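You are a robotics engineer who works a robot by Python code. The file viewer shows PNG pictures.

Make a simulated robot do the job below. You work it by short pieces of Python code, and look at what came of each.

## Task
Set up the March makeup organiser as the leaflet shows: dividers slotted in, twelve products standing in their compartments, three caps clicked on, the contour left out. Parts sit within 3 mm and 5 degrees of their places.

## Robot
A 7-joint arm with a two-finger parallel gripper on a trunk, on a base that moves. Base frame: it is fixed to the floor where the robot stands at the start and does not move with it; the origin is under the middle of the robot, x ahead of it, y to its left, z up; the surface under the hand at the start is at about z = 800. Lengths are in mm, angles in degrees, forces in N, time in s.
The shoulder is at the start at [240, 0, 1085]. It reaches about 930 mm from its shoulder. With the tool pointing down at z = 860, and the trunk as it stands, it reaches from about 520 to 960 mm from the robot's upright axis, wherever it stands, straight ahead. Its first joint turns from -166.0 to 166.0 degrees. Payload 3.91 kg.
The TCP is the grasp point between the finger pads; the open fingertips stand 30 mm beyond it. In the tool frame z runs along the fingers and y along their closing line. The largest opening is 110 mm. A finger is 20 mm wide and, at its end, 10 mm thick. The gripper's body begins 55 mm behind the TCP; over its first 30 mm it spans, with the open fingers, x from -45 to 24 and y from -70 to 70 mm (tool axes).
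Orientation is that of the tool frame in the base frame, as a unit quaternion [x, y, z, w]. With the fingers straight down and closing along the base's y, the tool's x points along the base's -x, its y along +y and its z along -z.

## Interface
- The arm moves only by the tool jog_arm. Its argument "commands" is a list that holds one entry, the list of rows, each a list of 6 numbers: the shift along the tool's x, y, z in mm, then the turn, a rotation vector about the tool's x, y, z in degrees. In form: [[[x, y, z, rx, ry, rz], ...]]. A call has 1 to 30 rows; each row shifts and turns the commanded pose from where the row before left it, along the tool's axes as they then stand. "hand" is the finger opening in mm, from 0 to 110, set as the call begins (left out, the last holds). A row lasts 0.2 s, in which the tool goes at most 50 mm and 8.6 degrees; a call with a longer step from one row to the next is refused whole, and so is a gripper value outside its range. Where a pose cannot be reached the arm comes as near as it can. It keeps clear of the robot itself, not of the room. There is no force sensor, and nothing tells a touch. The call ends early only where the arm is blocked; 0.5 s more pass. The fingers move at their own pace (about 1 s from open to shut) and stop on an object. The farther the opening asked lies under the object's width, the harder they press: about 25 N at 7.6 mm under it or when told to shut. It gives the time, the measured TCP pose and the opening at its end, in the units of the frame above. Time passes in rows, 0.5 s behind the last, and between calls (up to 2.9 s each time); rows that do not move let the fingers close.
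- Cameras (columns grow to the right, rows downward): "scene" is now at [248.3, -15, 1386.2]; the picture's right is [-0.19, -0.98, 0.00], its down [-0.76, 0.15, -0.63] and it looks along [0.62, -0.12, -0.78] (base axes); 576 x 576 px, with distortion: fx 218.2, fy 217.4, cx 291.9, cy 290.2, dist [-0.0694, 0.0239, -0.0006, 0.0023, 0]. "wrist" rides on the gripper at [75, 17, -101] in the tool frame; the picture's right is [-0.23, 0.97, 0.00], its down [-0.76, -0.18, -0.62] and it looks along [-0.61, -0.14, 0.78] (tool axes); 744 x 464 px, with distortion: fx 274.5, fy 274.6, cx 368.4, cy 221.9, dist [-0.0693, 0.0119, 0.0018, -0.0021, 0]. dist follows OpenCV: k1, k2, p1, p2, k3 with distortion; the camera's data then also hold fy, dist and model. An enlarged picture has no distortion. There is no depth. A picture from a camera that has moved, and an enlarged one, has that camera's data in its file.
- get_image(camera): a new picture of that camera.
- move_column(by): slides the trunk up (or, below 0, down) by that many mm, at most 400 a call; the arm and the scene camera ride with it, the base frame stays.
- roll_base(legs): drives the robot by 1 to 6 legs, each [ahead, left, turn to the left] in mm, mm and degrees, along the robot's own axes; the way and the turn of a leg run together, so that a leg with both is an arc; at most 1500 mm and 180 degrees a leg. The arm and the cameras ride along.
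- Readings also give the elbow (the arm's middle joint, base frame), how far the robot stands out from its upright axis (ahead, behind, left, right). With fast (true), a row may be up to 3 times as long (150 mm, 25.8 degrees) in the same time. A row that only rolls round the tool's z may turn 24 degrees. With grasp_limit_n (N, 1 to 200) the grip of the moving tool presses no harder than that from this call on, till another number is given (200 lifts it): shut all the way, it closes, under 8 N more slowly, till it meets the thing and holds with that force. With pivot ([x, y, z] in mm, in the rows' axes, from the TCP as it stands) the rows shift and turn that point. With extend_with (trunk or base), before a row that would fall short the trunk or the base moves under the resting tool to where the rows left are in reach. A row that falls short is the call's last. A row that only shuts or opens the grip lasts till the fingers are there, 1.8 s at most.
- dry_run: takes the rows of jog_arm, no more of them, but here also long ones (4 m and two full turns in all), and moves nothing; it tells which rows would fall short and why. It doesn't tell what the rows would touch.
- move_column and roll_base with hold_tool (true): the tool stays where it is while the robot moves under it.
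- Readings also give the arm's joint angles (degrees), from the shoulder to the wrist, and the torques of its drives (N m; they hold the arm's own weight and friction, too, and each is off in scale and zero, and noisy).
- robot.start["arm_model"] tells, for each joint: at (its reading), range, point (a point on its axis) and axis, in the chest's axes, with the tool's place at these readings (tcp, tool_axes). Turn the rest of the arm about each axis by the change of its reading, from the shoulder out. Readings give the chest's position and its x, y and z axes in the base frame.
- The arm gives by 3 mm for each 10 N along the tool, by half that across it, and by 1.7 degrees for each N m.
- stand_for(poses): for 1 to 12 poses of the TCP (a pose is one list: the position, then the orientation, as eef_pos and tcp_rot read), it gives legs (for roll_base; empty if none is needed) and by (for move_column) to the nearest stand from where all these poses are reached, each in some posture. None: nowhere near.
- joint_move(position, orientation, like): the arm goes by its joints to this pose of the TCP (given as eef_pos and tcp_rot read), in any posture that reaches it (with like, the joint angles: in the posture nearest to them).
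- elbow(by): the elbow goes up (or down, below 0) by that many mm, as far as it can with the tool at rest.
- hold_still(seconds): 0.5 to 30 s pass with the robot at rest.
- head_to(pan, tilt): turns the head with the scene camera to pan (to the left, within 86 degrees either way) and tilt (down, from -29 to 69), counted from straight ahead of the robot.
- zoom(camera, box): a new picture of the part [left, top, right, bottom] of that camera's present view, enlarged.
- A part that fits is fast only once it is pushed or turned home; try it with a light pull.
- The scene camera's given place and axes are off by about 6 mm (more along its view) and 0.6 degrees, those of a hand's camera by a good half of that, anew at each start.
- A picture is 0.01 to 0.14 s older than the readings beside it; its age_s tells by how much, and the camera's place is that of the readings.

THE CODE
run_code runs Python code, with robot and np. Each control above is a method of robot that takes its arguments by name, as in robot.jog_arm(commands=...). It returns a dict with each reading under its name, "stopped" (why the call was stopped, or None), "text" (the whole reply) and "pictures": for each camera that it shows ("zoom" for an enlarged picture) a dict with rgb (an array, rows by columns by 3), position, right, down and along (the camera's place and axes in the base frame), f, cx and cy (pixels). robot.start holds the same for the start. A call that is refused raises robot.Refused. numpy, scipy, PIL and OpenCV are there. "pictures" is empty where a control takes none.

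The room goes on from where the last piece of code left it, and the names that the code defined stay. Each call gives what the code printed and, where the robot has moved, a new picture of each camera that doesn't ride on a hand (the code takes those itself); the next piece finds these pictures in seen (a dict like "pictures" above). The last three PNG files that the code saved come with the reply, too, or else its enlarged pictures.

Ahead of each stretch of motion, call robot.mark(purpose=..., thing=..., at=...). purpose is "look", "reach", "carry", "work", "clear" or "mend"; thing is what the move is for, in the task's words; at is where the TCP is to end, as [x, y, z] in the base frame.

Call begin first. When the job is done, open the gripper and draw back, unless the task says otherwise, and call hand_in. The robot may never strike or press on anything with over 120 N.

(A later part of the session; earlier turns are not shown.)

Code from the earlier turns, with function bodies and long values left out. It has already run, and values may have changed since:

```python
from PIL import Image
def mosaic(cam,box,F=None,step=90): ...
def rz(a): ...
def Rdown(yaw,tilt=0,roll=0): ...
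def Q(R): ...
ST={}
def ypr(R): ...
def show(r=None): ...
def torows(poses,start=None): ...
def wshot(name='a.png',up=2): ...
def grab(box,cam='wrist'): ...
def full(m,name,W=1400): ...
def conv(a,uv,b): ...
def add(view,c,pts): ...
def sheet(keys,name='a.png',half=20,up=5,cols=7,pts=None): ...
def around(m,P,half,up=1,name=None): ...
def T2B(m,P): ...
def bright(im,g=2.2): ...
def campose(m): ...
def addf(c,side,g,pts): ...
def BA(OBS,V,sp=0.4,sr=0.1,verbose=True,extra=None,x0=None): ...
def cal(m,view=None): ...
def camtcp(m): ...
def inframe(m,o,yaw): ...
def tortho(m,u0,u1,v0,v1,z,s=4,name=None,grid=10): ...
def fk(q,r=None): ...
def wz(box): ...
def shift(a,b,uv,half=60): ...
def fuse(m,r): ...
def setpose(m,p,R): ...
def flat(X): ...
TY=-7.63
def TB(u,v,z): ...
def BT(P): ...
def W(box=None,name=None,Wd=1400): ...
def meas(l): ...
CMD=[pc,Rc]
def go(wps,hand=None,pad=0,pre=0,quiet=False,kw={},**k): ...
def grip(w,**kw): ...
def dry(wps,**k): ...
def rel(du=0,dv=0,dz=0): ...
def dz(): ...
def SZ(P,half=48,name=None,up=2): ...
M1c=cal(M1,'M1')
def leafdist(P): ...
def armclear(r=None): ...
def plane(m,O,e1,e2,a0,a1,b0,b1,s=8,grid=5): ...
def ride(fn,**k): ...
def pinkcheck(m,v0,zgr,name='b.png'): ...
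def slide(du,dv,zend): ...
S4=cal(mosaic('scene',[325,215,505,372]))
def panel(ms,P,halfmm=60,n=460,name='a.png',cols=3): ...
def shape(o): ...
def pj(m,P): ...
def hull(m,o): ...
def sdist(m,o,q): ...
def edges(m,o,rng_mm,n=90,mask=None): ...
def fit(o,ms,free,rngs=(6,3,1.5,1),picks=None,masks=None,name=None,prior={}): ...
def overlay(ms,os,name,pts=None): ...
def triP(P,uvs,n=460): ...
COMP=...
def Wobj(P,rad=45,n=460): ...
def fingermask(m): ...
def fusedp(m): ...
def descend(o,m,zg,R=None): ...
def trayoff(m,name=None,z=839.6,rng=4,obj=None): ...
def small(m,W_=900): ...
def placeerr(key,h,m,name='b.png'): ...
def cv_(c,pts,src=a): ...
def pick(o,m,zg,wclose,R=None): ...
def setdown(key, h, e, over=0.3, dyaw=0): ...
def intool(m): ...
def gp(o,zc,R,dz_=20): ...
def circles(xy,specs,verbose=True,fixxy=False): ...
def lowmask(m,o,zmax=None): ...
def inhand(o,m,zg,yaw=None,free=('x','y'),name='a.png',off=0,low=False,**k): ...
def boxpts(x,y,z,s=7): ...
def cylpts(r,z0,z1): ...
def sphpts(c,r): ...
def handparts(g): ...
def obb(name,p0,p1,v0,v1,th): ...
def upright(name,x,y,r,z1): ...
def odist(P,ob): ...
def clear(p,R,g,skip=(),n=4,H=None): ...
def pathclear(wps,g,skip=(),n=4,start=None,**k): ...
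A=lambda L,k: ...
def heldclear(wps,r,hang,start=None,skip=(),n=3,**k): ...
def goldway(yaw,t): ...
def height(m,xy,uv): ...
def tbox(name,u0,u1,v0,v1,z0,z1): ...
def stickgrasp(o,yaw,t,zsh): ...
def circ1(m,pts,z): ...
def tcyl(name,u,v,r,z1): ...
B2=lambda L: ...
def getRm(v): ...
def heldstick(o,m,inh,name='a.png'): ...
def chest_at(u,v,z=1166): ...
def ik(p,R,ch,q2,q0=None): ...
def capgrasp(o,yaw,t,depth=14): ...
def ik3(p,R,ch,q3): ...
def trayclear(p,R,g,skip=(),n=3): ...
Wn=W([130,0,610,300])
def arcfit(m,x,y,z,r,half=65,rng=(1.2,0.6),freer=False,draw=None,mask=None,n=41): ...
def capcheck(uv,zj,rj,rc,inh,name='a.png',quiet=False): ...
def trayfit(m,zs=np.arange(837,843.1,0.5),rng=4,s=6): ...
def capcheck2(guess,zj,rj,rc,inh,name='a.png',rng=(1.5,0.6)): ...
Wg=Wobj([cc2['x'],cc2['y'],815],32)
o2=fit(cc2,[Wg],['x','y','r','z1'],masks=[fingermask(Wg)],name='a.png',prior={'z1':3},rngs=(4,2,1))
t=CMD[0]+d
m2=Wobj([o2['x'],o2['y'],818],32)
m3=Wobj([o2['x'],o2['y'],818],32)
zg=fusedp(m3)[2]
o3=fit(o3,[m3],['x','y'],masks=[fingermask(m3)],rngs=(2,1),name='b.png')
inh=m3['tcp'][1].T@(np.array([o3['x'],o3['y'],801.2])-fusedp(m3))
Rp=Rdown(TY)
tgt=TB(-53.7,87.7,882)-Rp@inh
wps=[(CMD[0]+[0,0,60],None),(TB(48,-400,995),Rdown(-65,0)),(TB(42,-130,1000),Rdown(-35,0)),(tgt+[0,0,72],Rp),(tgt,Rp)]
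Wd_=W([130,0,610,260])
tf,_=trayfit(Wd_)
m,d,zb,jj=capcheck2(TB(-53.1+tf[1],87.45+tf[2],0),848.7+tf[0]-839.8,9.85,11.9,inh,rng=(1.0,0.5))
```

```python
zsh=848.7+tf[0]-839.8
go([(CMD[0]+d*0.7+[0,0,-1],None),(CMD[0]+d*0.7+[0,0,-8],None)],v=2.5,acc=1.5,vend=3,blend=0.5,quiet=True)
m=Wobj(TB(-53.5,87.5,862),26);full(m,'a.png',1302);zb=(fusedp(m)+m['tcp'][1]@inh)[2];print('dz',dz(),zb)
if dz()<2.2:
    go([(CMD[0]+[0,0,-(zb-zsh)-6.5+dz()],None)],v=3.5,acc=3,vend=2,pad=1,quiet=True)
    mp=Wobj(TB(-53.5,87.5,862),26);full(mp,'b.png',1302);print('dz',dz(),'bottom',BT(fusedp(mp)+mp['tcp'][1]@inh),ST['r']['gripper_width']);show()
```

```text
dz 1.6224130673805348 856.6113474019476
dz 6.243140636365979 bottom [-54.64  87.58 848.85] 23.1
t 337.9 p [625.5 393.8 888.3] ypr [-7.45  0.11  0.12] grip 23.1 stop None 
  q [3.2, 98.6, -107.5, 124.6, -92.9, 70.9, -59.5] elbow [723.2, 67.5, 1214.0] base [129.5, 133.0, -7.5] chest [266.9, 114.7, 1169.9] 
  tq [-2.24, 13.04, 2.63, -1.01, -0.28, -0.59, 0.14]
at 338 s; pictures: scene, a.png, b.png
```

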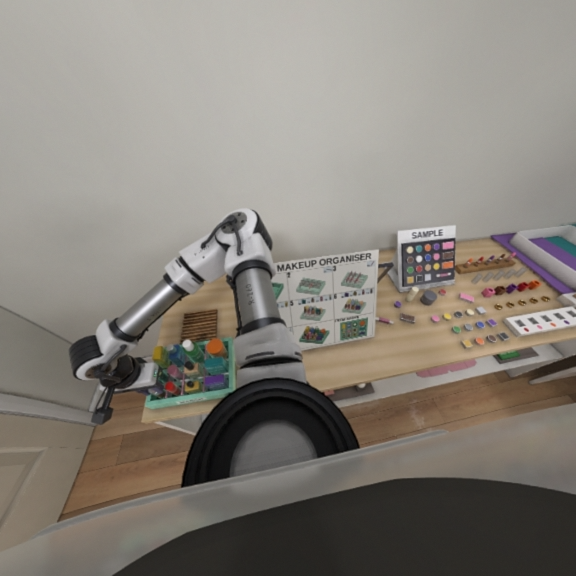

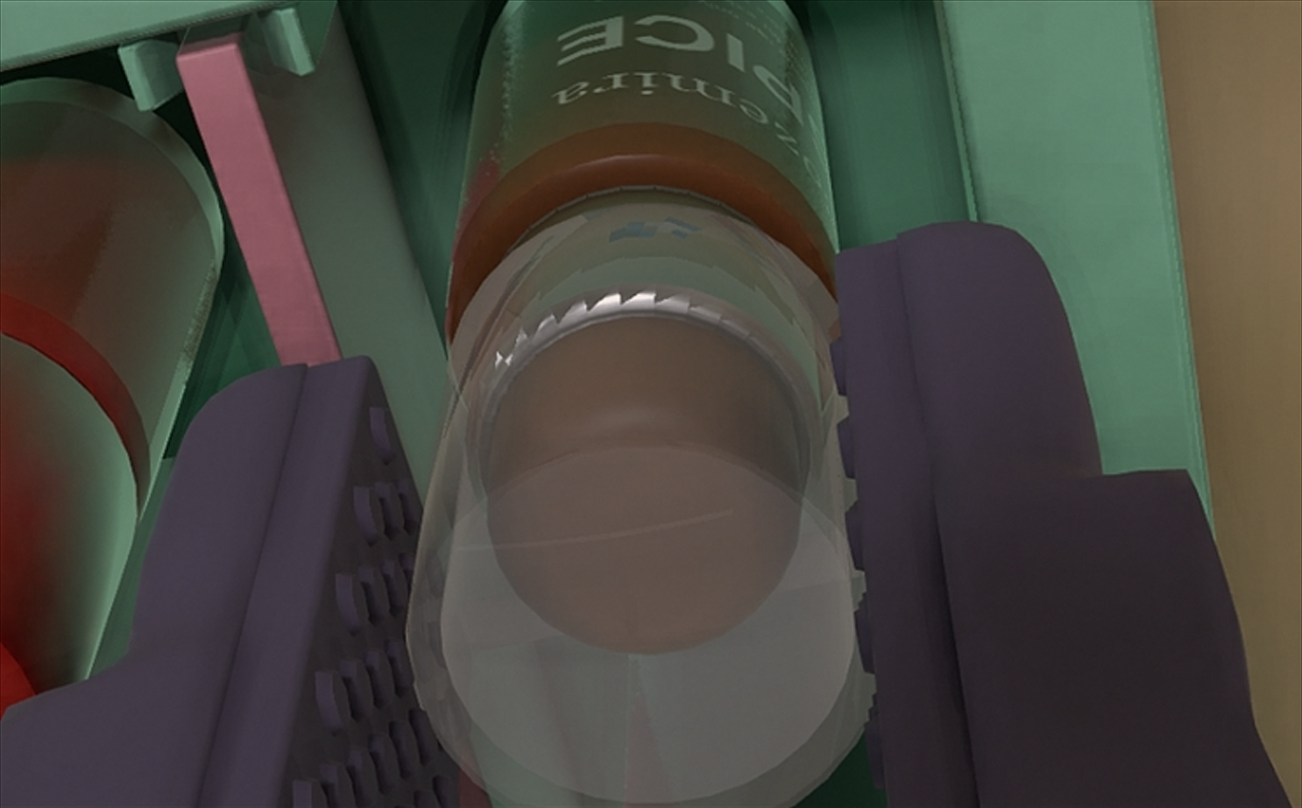

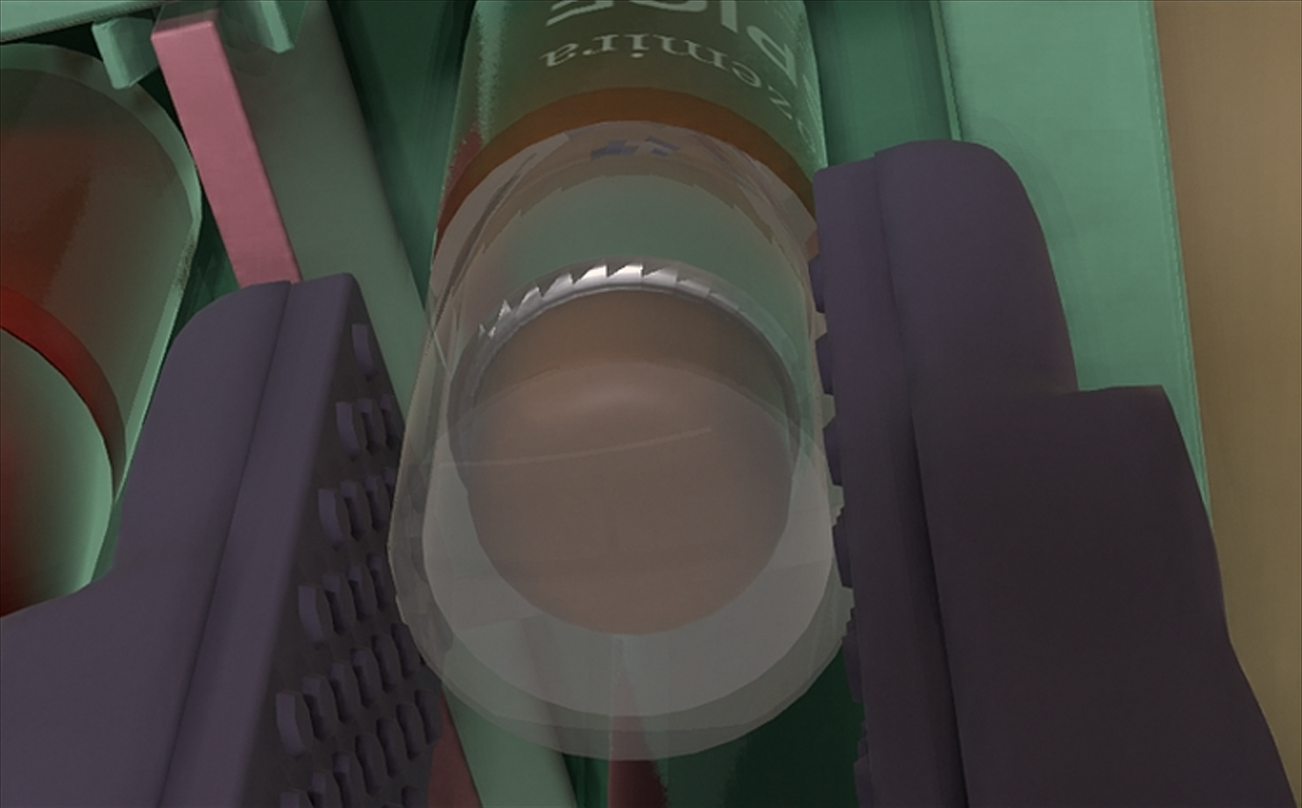

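```python
zc0=ST['p'][2]
go([(CMD[0]+[0,0,11],None)],v=6,acc=4,vend=3,quiet=True)
mq=Wobj(TB(-53.5,87.5,866),26);print('rise',ST['p'][2]-zc0,'dz',dz())
Image.fromarray(np.hstack([mp['rgb'],mq['rgb']])).save('a.png')
Wd_=W([130,0,610,260]);tf,_=trayfit(Wd_);b=BT(fusedp(Wd_)+Wd_['tcp'][1]@inh)-[tf[1],tf[2],tf[0]-839.8];print(tf,'brown at',b)
```

```text
rise 6.100000000000023 dz 1.3431406363660017
[840.18  -0.95   0.62] brown at [-52.48  88.02 854.07]
at 339 s; pictures: scene, a.png
```

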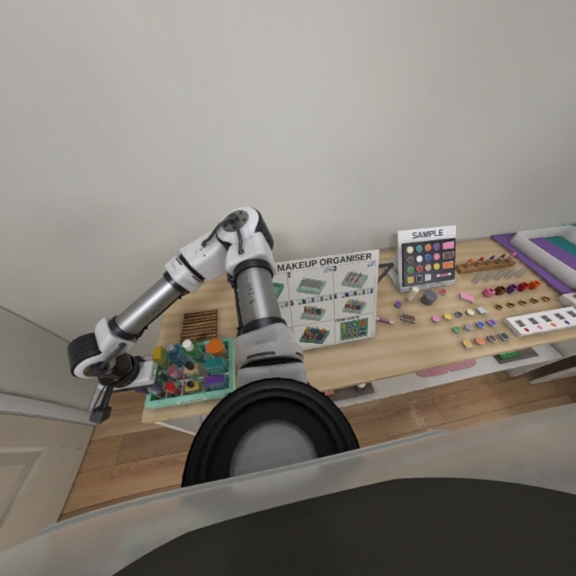

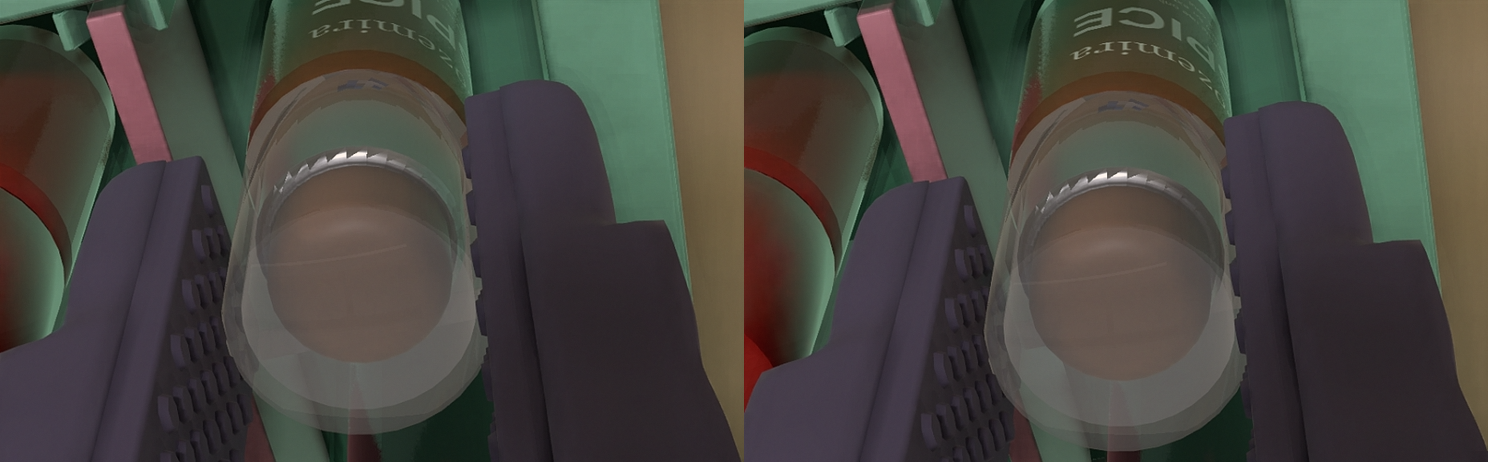

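```python
go([(rel(-1.1,0,-2),None),(rel(-1.1,0,-6.0),None)],v=2.5,acc=2.5,vend=2,blend=1,quiet=True);print('dz',dz(),ST['p'][2]-zc0)
Wd_=W([130,0,610,260]);tf,_=trayfit(Wd_);b=BT(fusedp(Wd_)+Wd_['tcp'][1]@inh)-[tf[1],tf[2],tf[0]-839.8];print(tf,'brown at',b)
full(Wd_,'a.png',1300);
```

```text
dz 1.5431406363660471 0.3000000000000682
[840.22  -2.05  -0.4 ] brown at [-54.27  88.05 848.56]
at 340 s; pictures: scene, a.png
```

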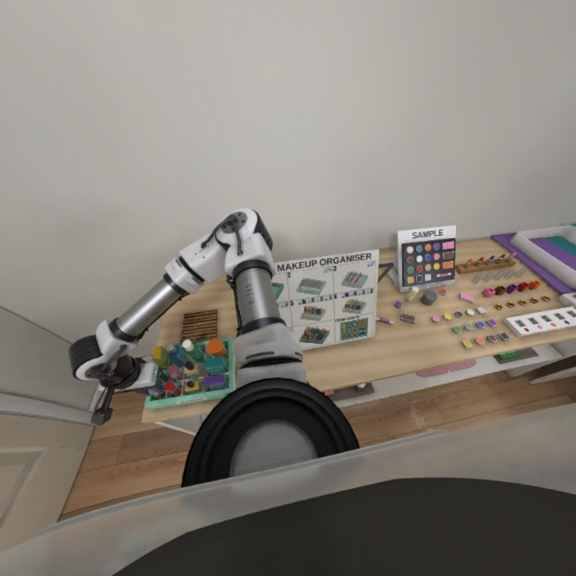

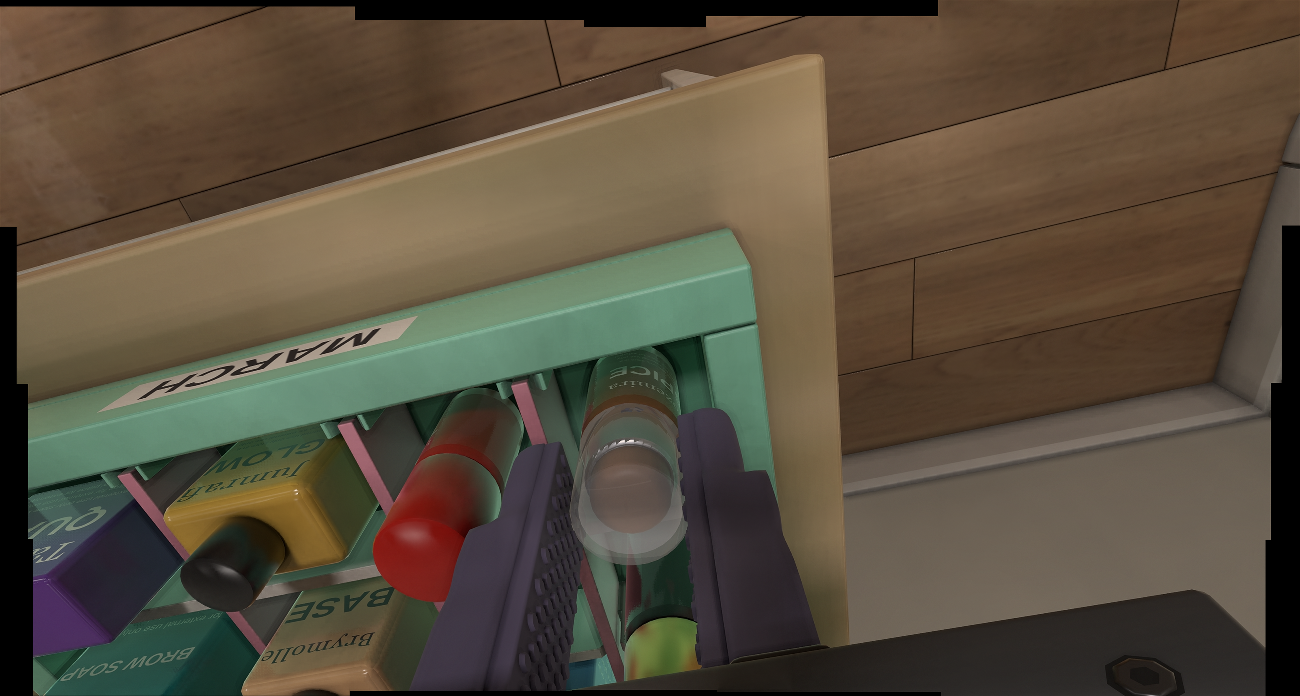

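```python
fin=TB(22,-5,1040)
robot.mark(purpose='clear',thing='clear cap',at=[float(x) for x in fin])
grip(29)
go([(CMD[0]+[0,0,75],None)],quiet=True)
go([(fin,Rdown(TY+10,0))],hand=80)
Wfin=W([190,0,560,232]);tf,_=trayfit(Wfin);print(tf);trayoff(Wfin,'a.png',z=tf[0])
Sfin=cal(mosaic('scene',[135,325,250,420]));full(Sfin,'b.png',1300)
Slf=cal(mosaic('scene',[232,250,385,362]));full(Slf,'c.png',1400);
```

```text
grip 29.2 t 340.7 uvz [-56.37  87.87 888.1 ] d [-0.25  0.02  1.04] None
6 rows; err(tray axes) [ 1.42 -1.17  0.6 ] uvz [  23.42   -6.17 1040.6 ]
t 343.8 p [ 691.1  290.5 1040.6] ypr [2.29 0.   0.23] grip 80.4 stop None 
  q [27.8, 107.3, -85.5, 127.4, -73.4, 82.9, -90.7] elbow [665.6, -69.1, 1278.8] base [129.5, 133.1, -7.5] chest [268.5, 116.2, 1169.3] 
  tq [-0.73, 15.4, 7.94, -3.26, -0.23, -0.07, 0.07]
[838.71   0.37  -0.78]
at 344 s; pictures: scene, a.png, b.png, c.png
```

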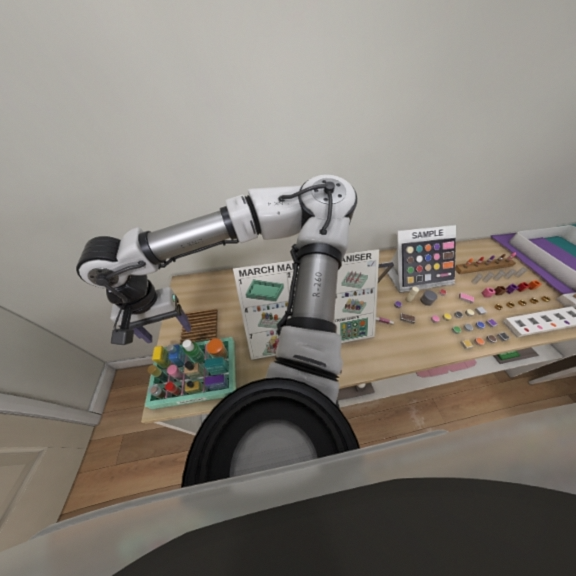

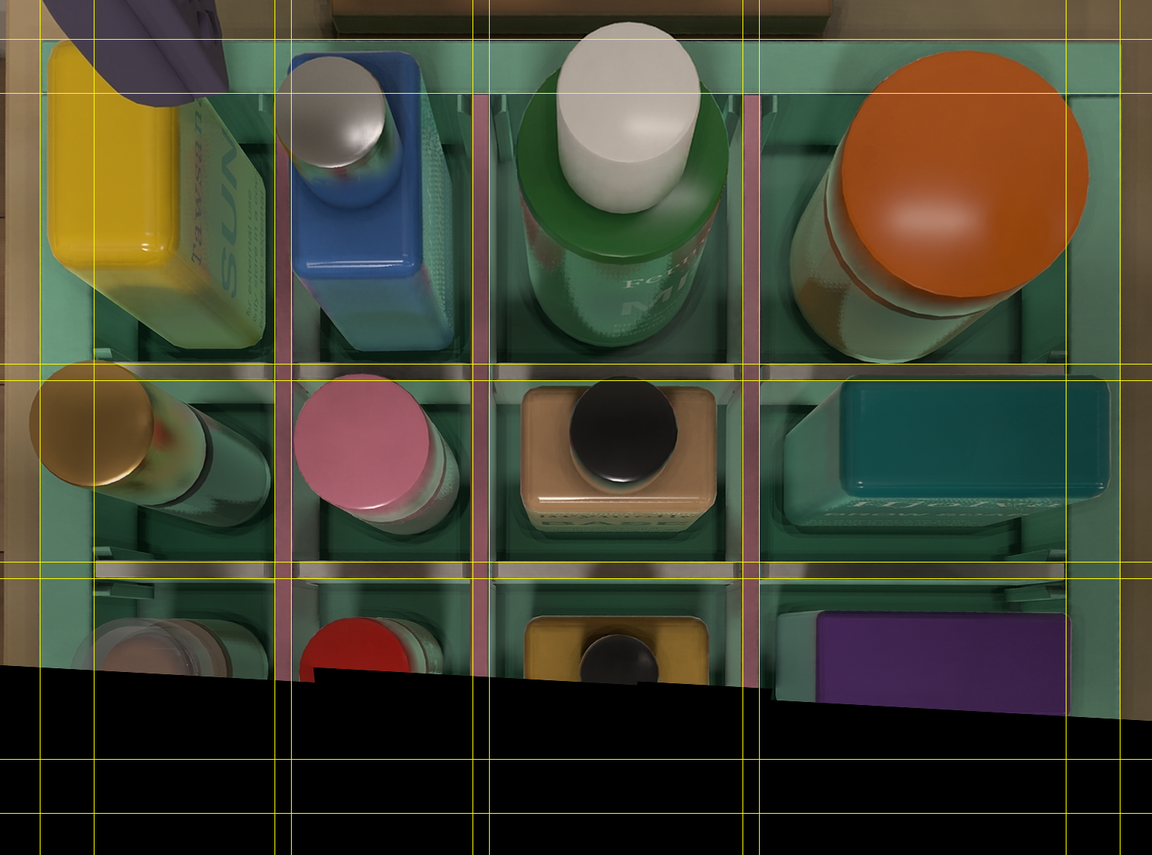

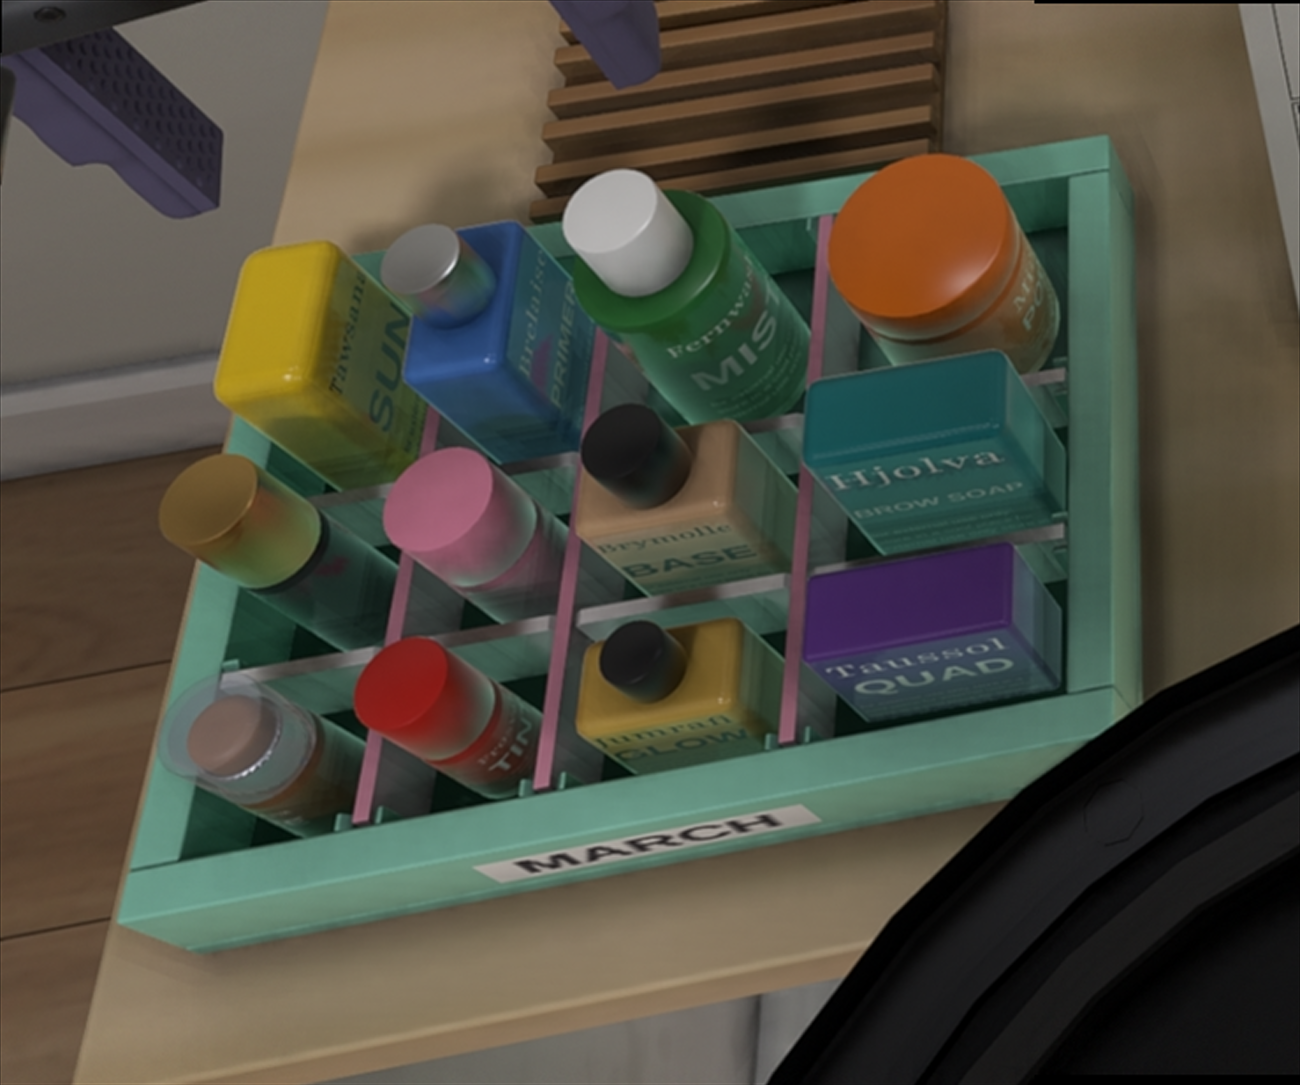

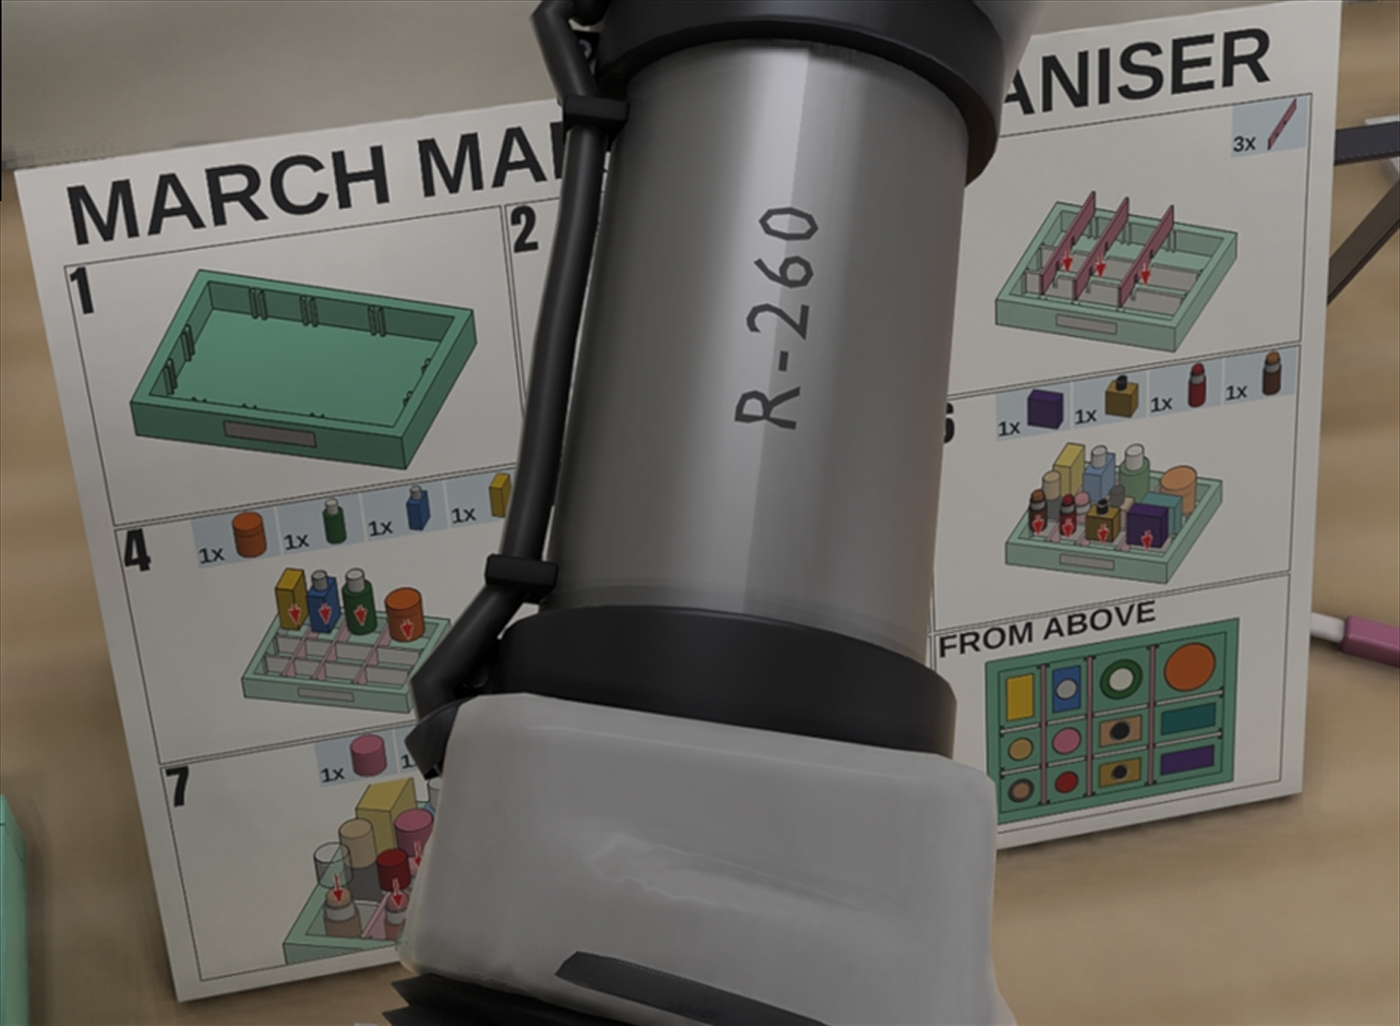

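```python
def topshape(key,spec,t):
    c_=TB(COMP[key][0]+t[1],COMP[key][1]+t[2],0);o_=dict(spec,x=c_[0],y=c_[1]);dz_=t[0]-839.8;o_['z1']+=dz_;o_['z0']=o_['z1']-1.2;return o_
SP={'sun':dict(a=24.3,b=43.2,yaw=TY-90,k=4,z1=888),'blue':dict(r=9.3,z1=904.5),'green':dict(r=11.8,z1=914.8),'orange':dict(r=23.9,z1=876.3),'masc':dict(r=11.1,z1=900.5),'blush':dict(r=13.4,z1=874.8),'base':dict(r=9.5,z1=892.8),'teal':dict(a=22.7,b=50.5,yaw=TY,k=2.5,z1=885.5),'brown':dict(r=11.9,z1=875),'red':dict(r=10.8,z1=875),'gold':dict(r=7.7,z1=869.5),'purple':dict(a=20.6,b=51.2,yaw=TY,k=1.2,z1=867.2)}
import io,contextlib
ts,_=trayfit(Sfin,zs=[839.3,839.8,840.3]);print(tf,ts)
for nm_,mm_,t_,fn_ in(('wrist',small(Wfin,1500),tf,'a.png'),('scene',small(Sfin,1300),ts,'b.png')):
    os_=[];print(nm_)
    for key,spec in SP.items():
        if nm_=='wrist' and key in('brown','red','gold','purple'):continue
        with contextlib.redirect_stdout(io.StringIO()):
            f_=fit(topshape(key,spec,t_),[mm_],['x','y']+(['yaw'] if 'yaw' in spec else []),rngs=(2.5,1.5,1))
        os_.append(f_);b_=BT([f_['x'],f_['y'],0]);print('  %-7s du %5.1f dv %5.1f'%(key,b_[0]-t_[1]-COMP[key][0],b_[1]-t_[2]-COMP[key][1]),'yaw %.1f'%(f_['yaw']-spec['yaw']) if 'yaw' in spec else '')
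    overlay([mm_],os_,fn_)
Sall=cal(mosaic('scene',[370,215,576,365]))
i1=tortho(Sall,-120,440,-1400,-560,803,0.9,grid=0);i0=tortho(M1c,-120,440,-1400,-560,803,0.9,grid=0);i2=tortho(S4,-120,440,-1400,-560,803,0.9,grid=0)
i0=i0 if (i0.sum(-1)>10).mean()>=(i2.sum(-1)>10).mean() else i2
Image.fromarray(np.hstack([i0,i1])).save('c.png')
```

```text
[838.71   0.37  -0.78] [839.84  -1.     0.62]
wrist
  sun     du   0.7 dv  -1.0 yaw -3.8
  blue    du   1.2 dv   0.3 
  green   du   0.7 dv   0.2 
  orange  du  -0.1 dv  -1.2 
  masc    du   1.4 dv  -0.9 
  blush   du   1.7 dv  -0.9 
  base    du   1.5 dv   0.2 
  teal    du   1.1 dv  -0.4 yaw 0.1
scene
  sun     du   1.3 dv   0.6 yaw -0.4
  blue    du   1.7 dv   0.5 
  green   du   0.9 dv   0.9 
  orange  du   0.3 dv  -1.0 
  masc    du   1.4 dv  -1.4 
  blush   du   2.4 dv  -0.6 
  base    du   1.5 dv  -0.3 
  teal    du   0.5 dv  -2.7 yaw 0.4
  brown   du  -0.1 dv   1.0 
  red     du   0.9 dv   0.5 
  gold    du   0.2 dv  -0.0 
  purple  du   1.2 dv  -0.6 yaw -0.3
at 344 s; pictures: a.png, b.png, c.png
```

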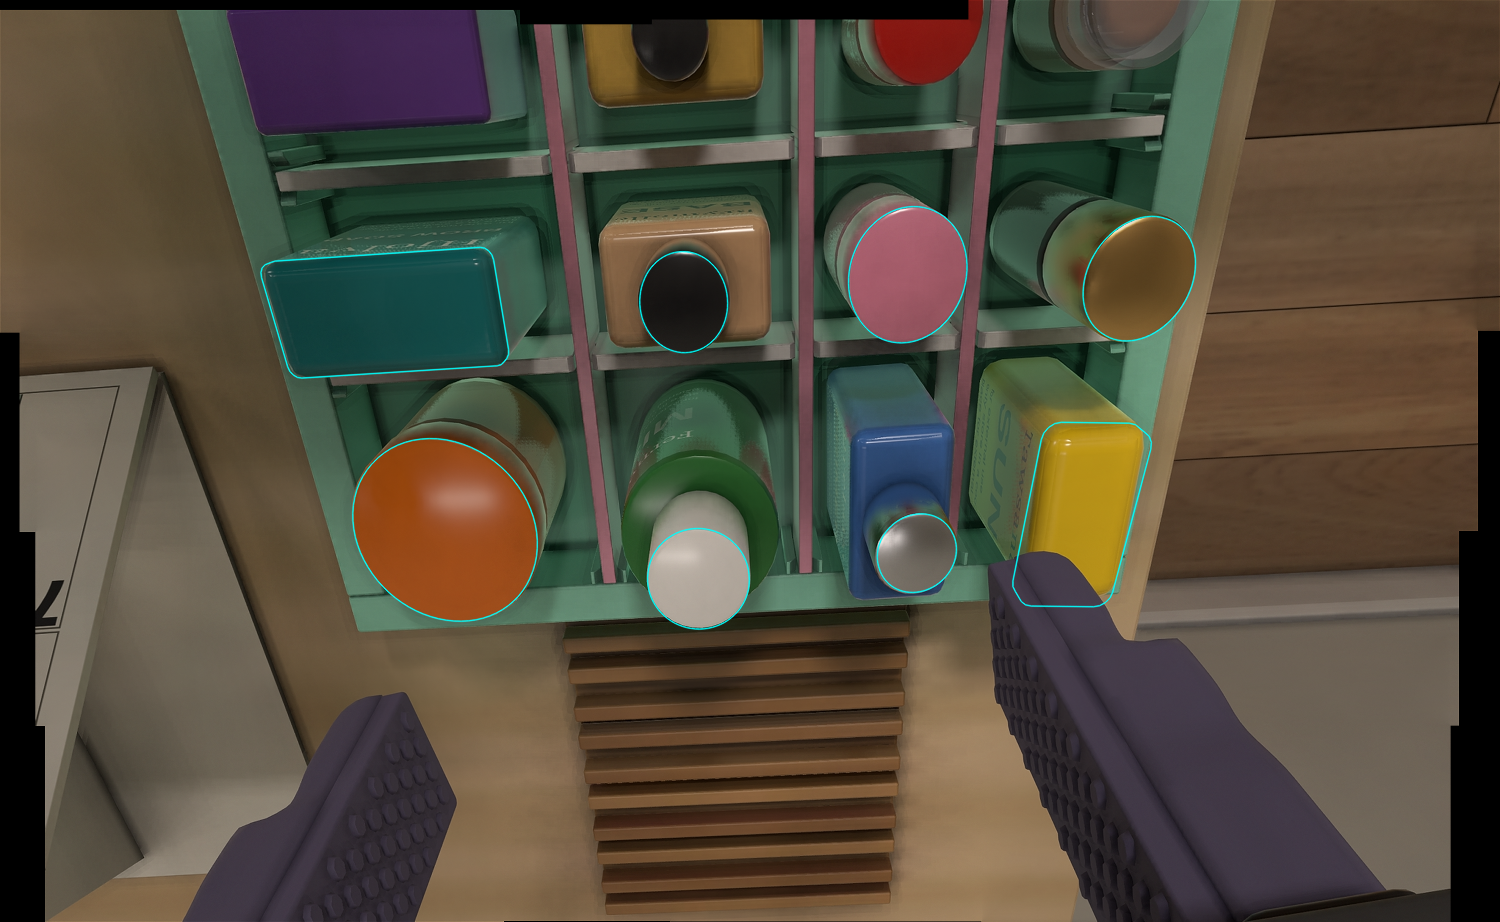

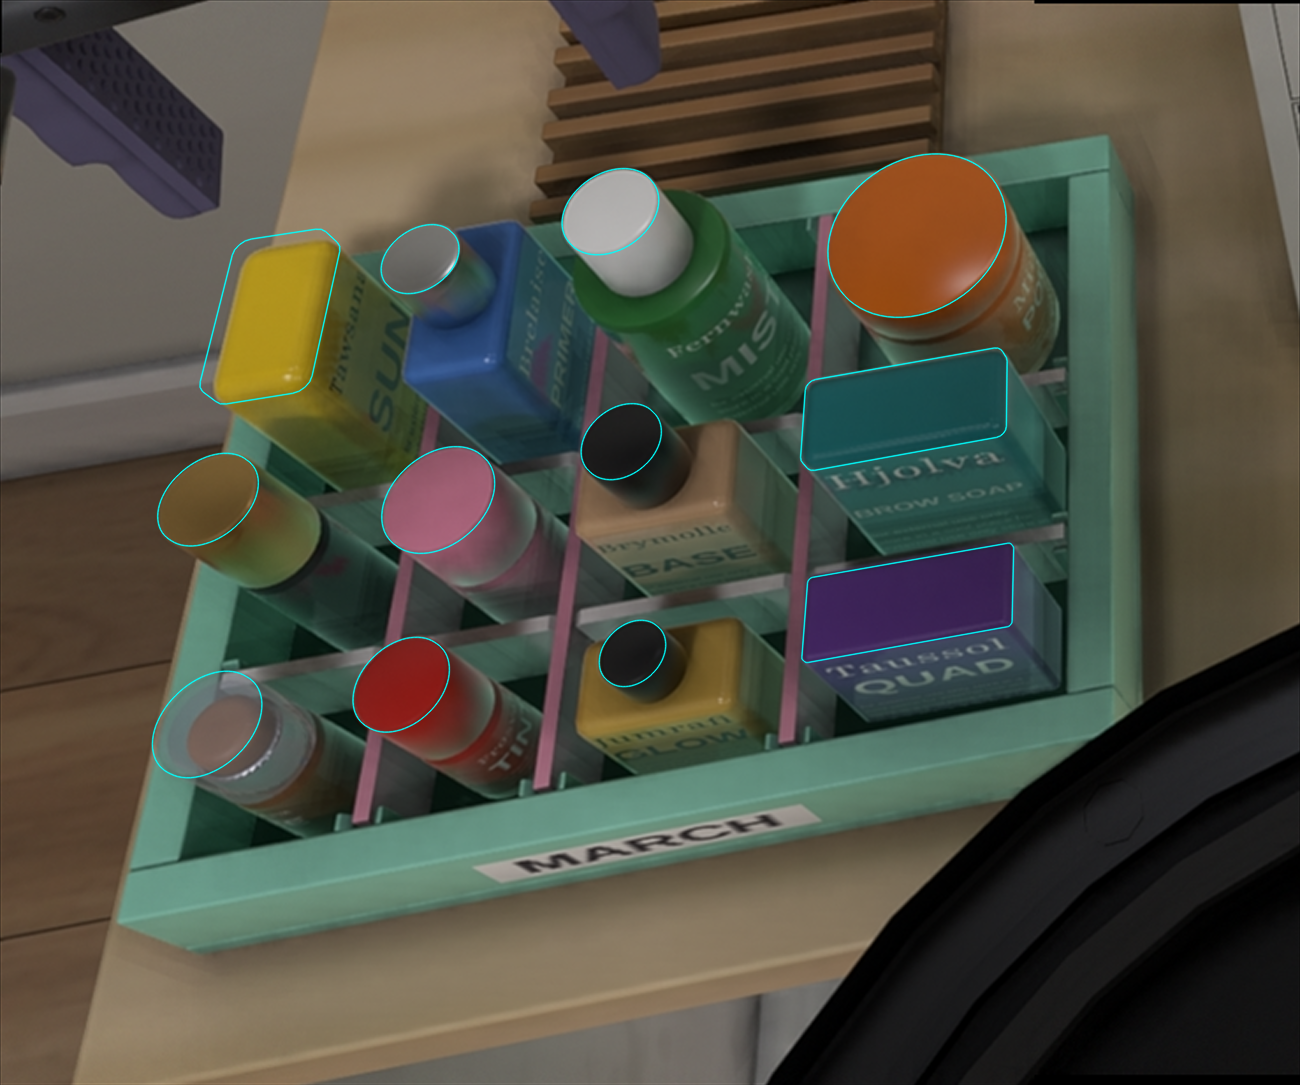

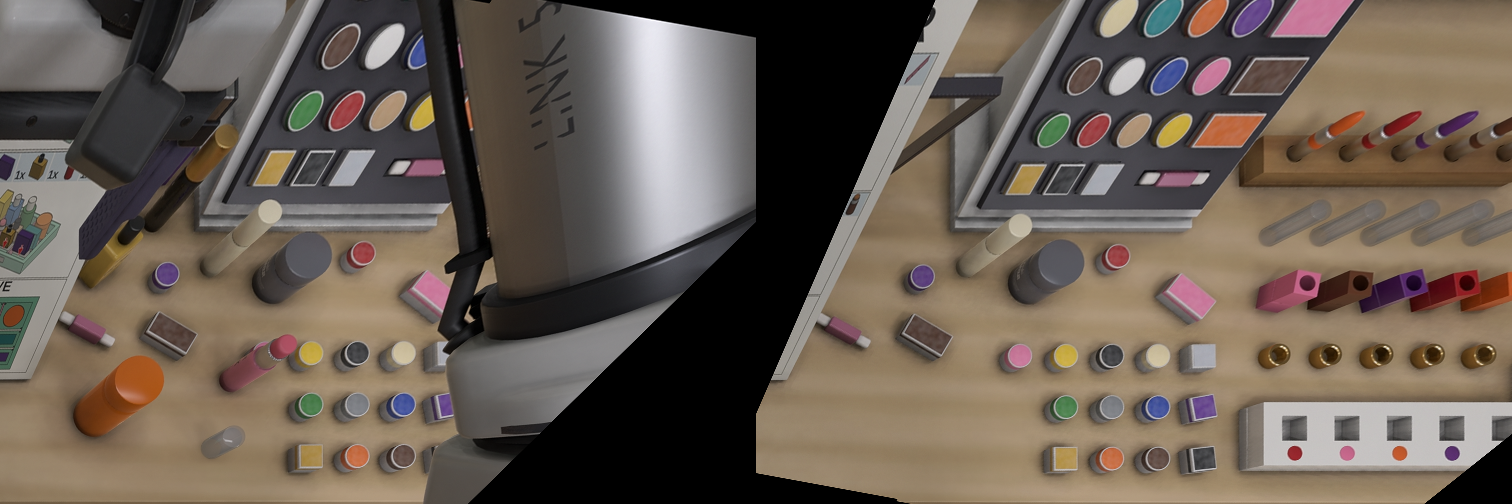

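```python
os_=[];mw=small(Wfin,1500)
for key,spec in (('sun',dict(a=24.3,b=43.2,yaw=TY-90,k=4,z1=888.2)),('teal',dict(a=22.7,b=50.5,yaw=TY,k=2.5,z1=885.7))):
    for nm_,mm_,t_ in(('final',mw,tf),('earlier',small(Wn,1500),np.array([838.27,-0.37,0.56]))):
        o_=topshape(key,spec,t_);o_['z0']=809+t_[0]-839.8
        with contextlib.redirect_stdout(io.StringIO()):
            f_=fit(o_,[mm_],['x','y','yaw'],masks=[fingermask(mm_)],rngs=(2,1.2,0.8))
        b_=BT([f_['x'],f_['y'],0]);print(key,nm_,'du %.1f dv %.1f yaw %.1f'%(b_[0]-t_[1]-COMP[key][0],b_[1]-t_[2]-COMP[key][1],f_['yaw']-spec['yaw']))
        if nm_=='final':os_.append(f_)
overlay([mw],os_,'a.png')
```

```text
sun final du 0.9 dv 0.5 yaw 0.5
sun earlier du 1.2 dv 0.1 yaw -0.5
teal final du 1.5 dv -1.0 yaw -0.4
teal earlier du 1.6 dv 0.1 yaw 0.5
at 344 s; pictures: a.png
```

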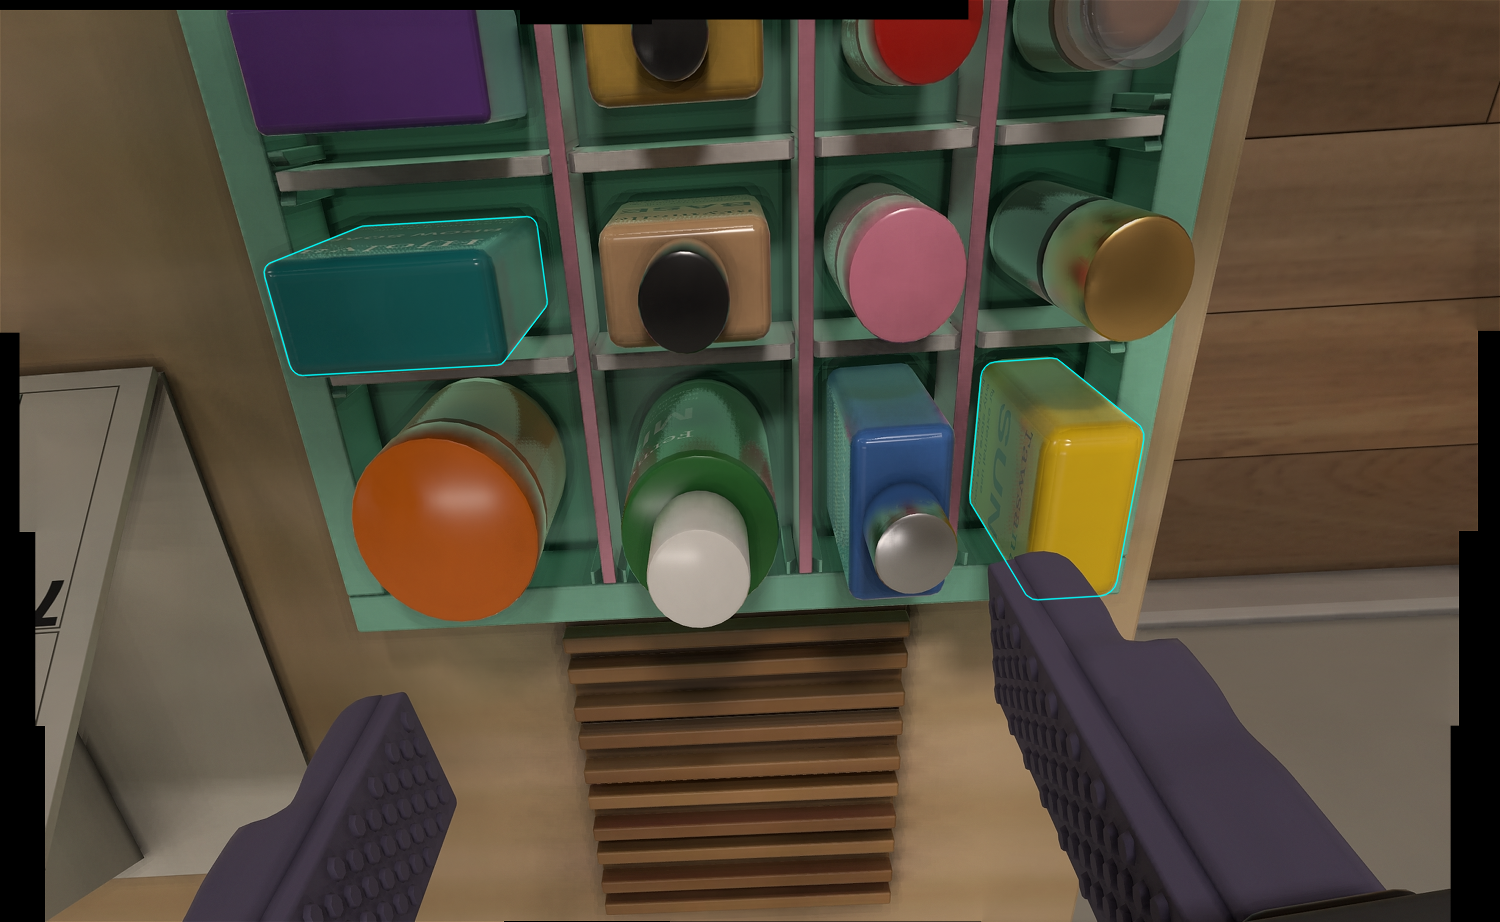

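Request:
hand_in()

```text
Handed in.
```

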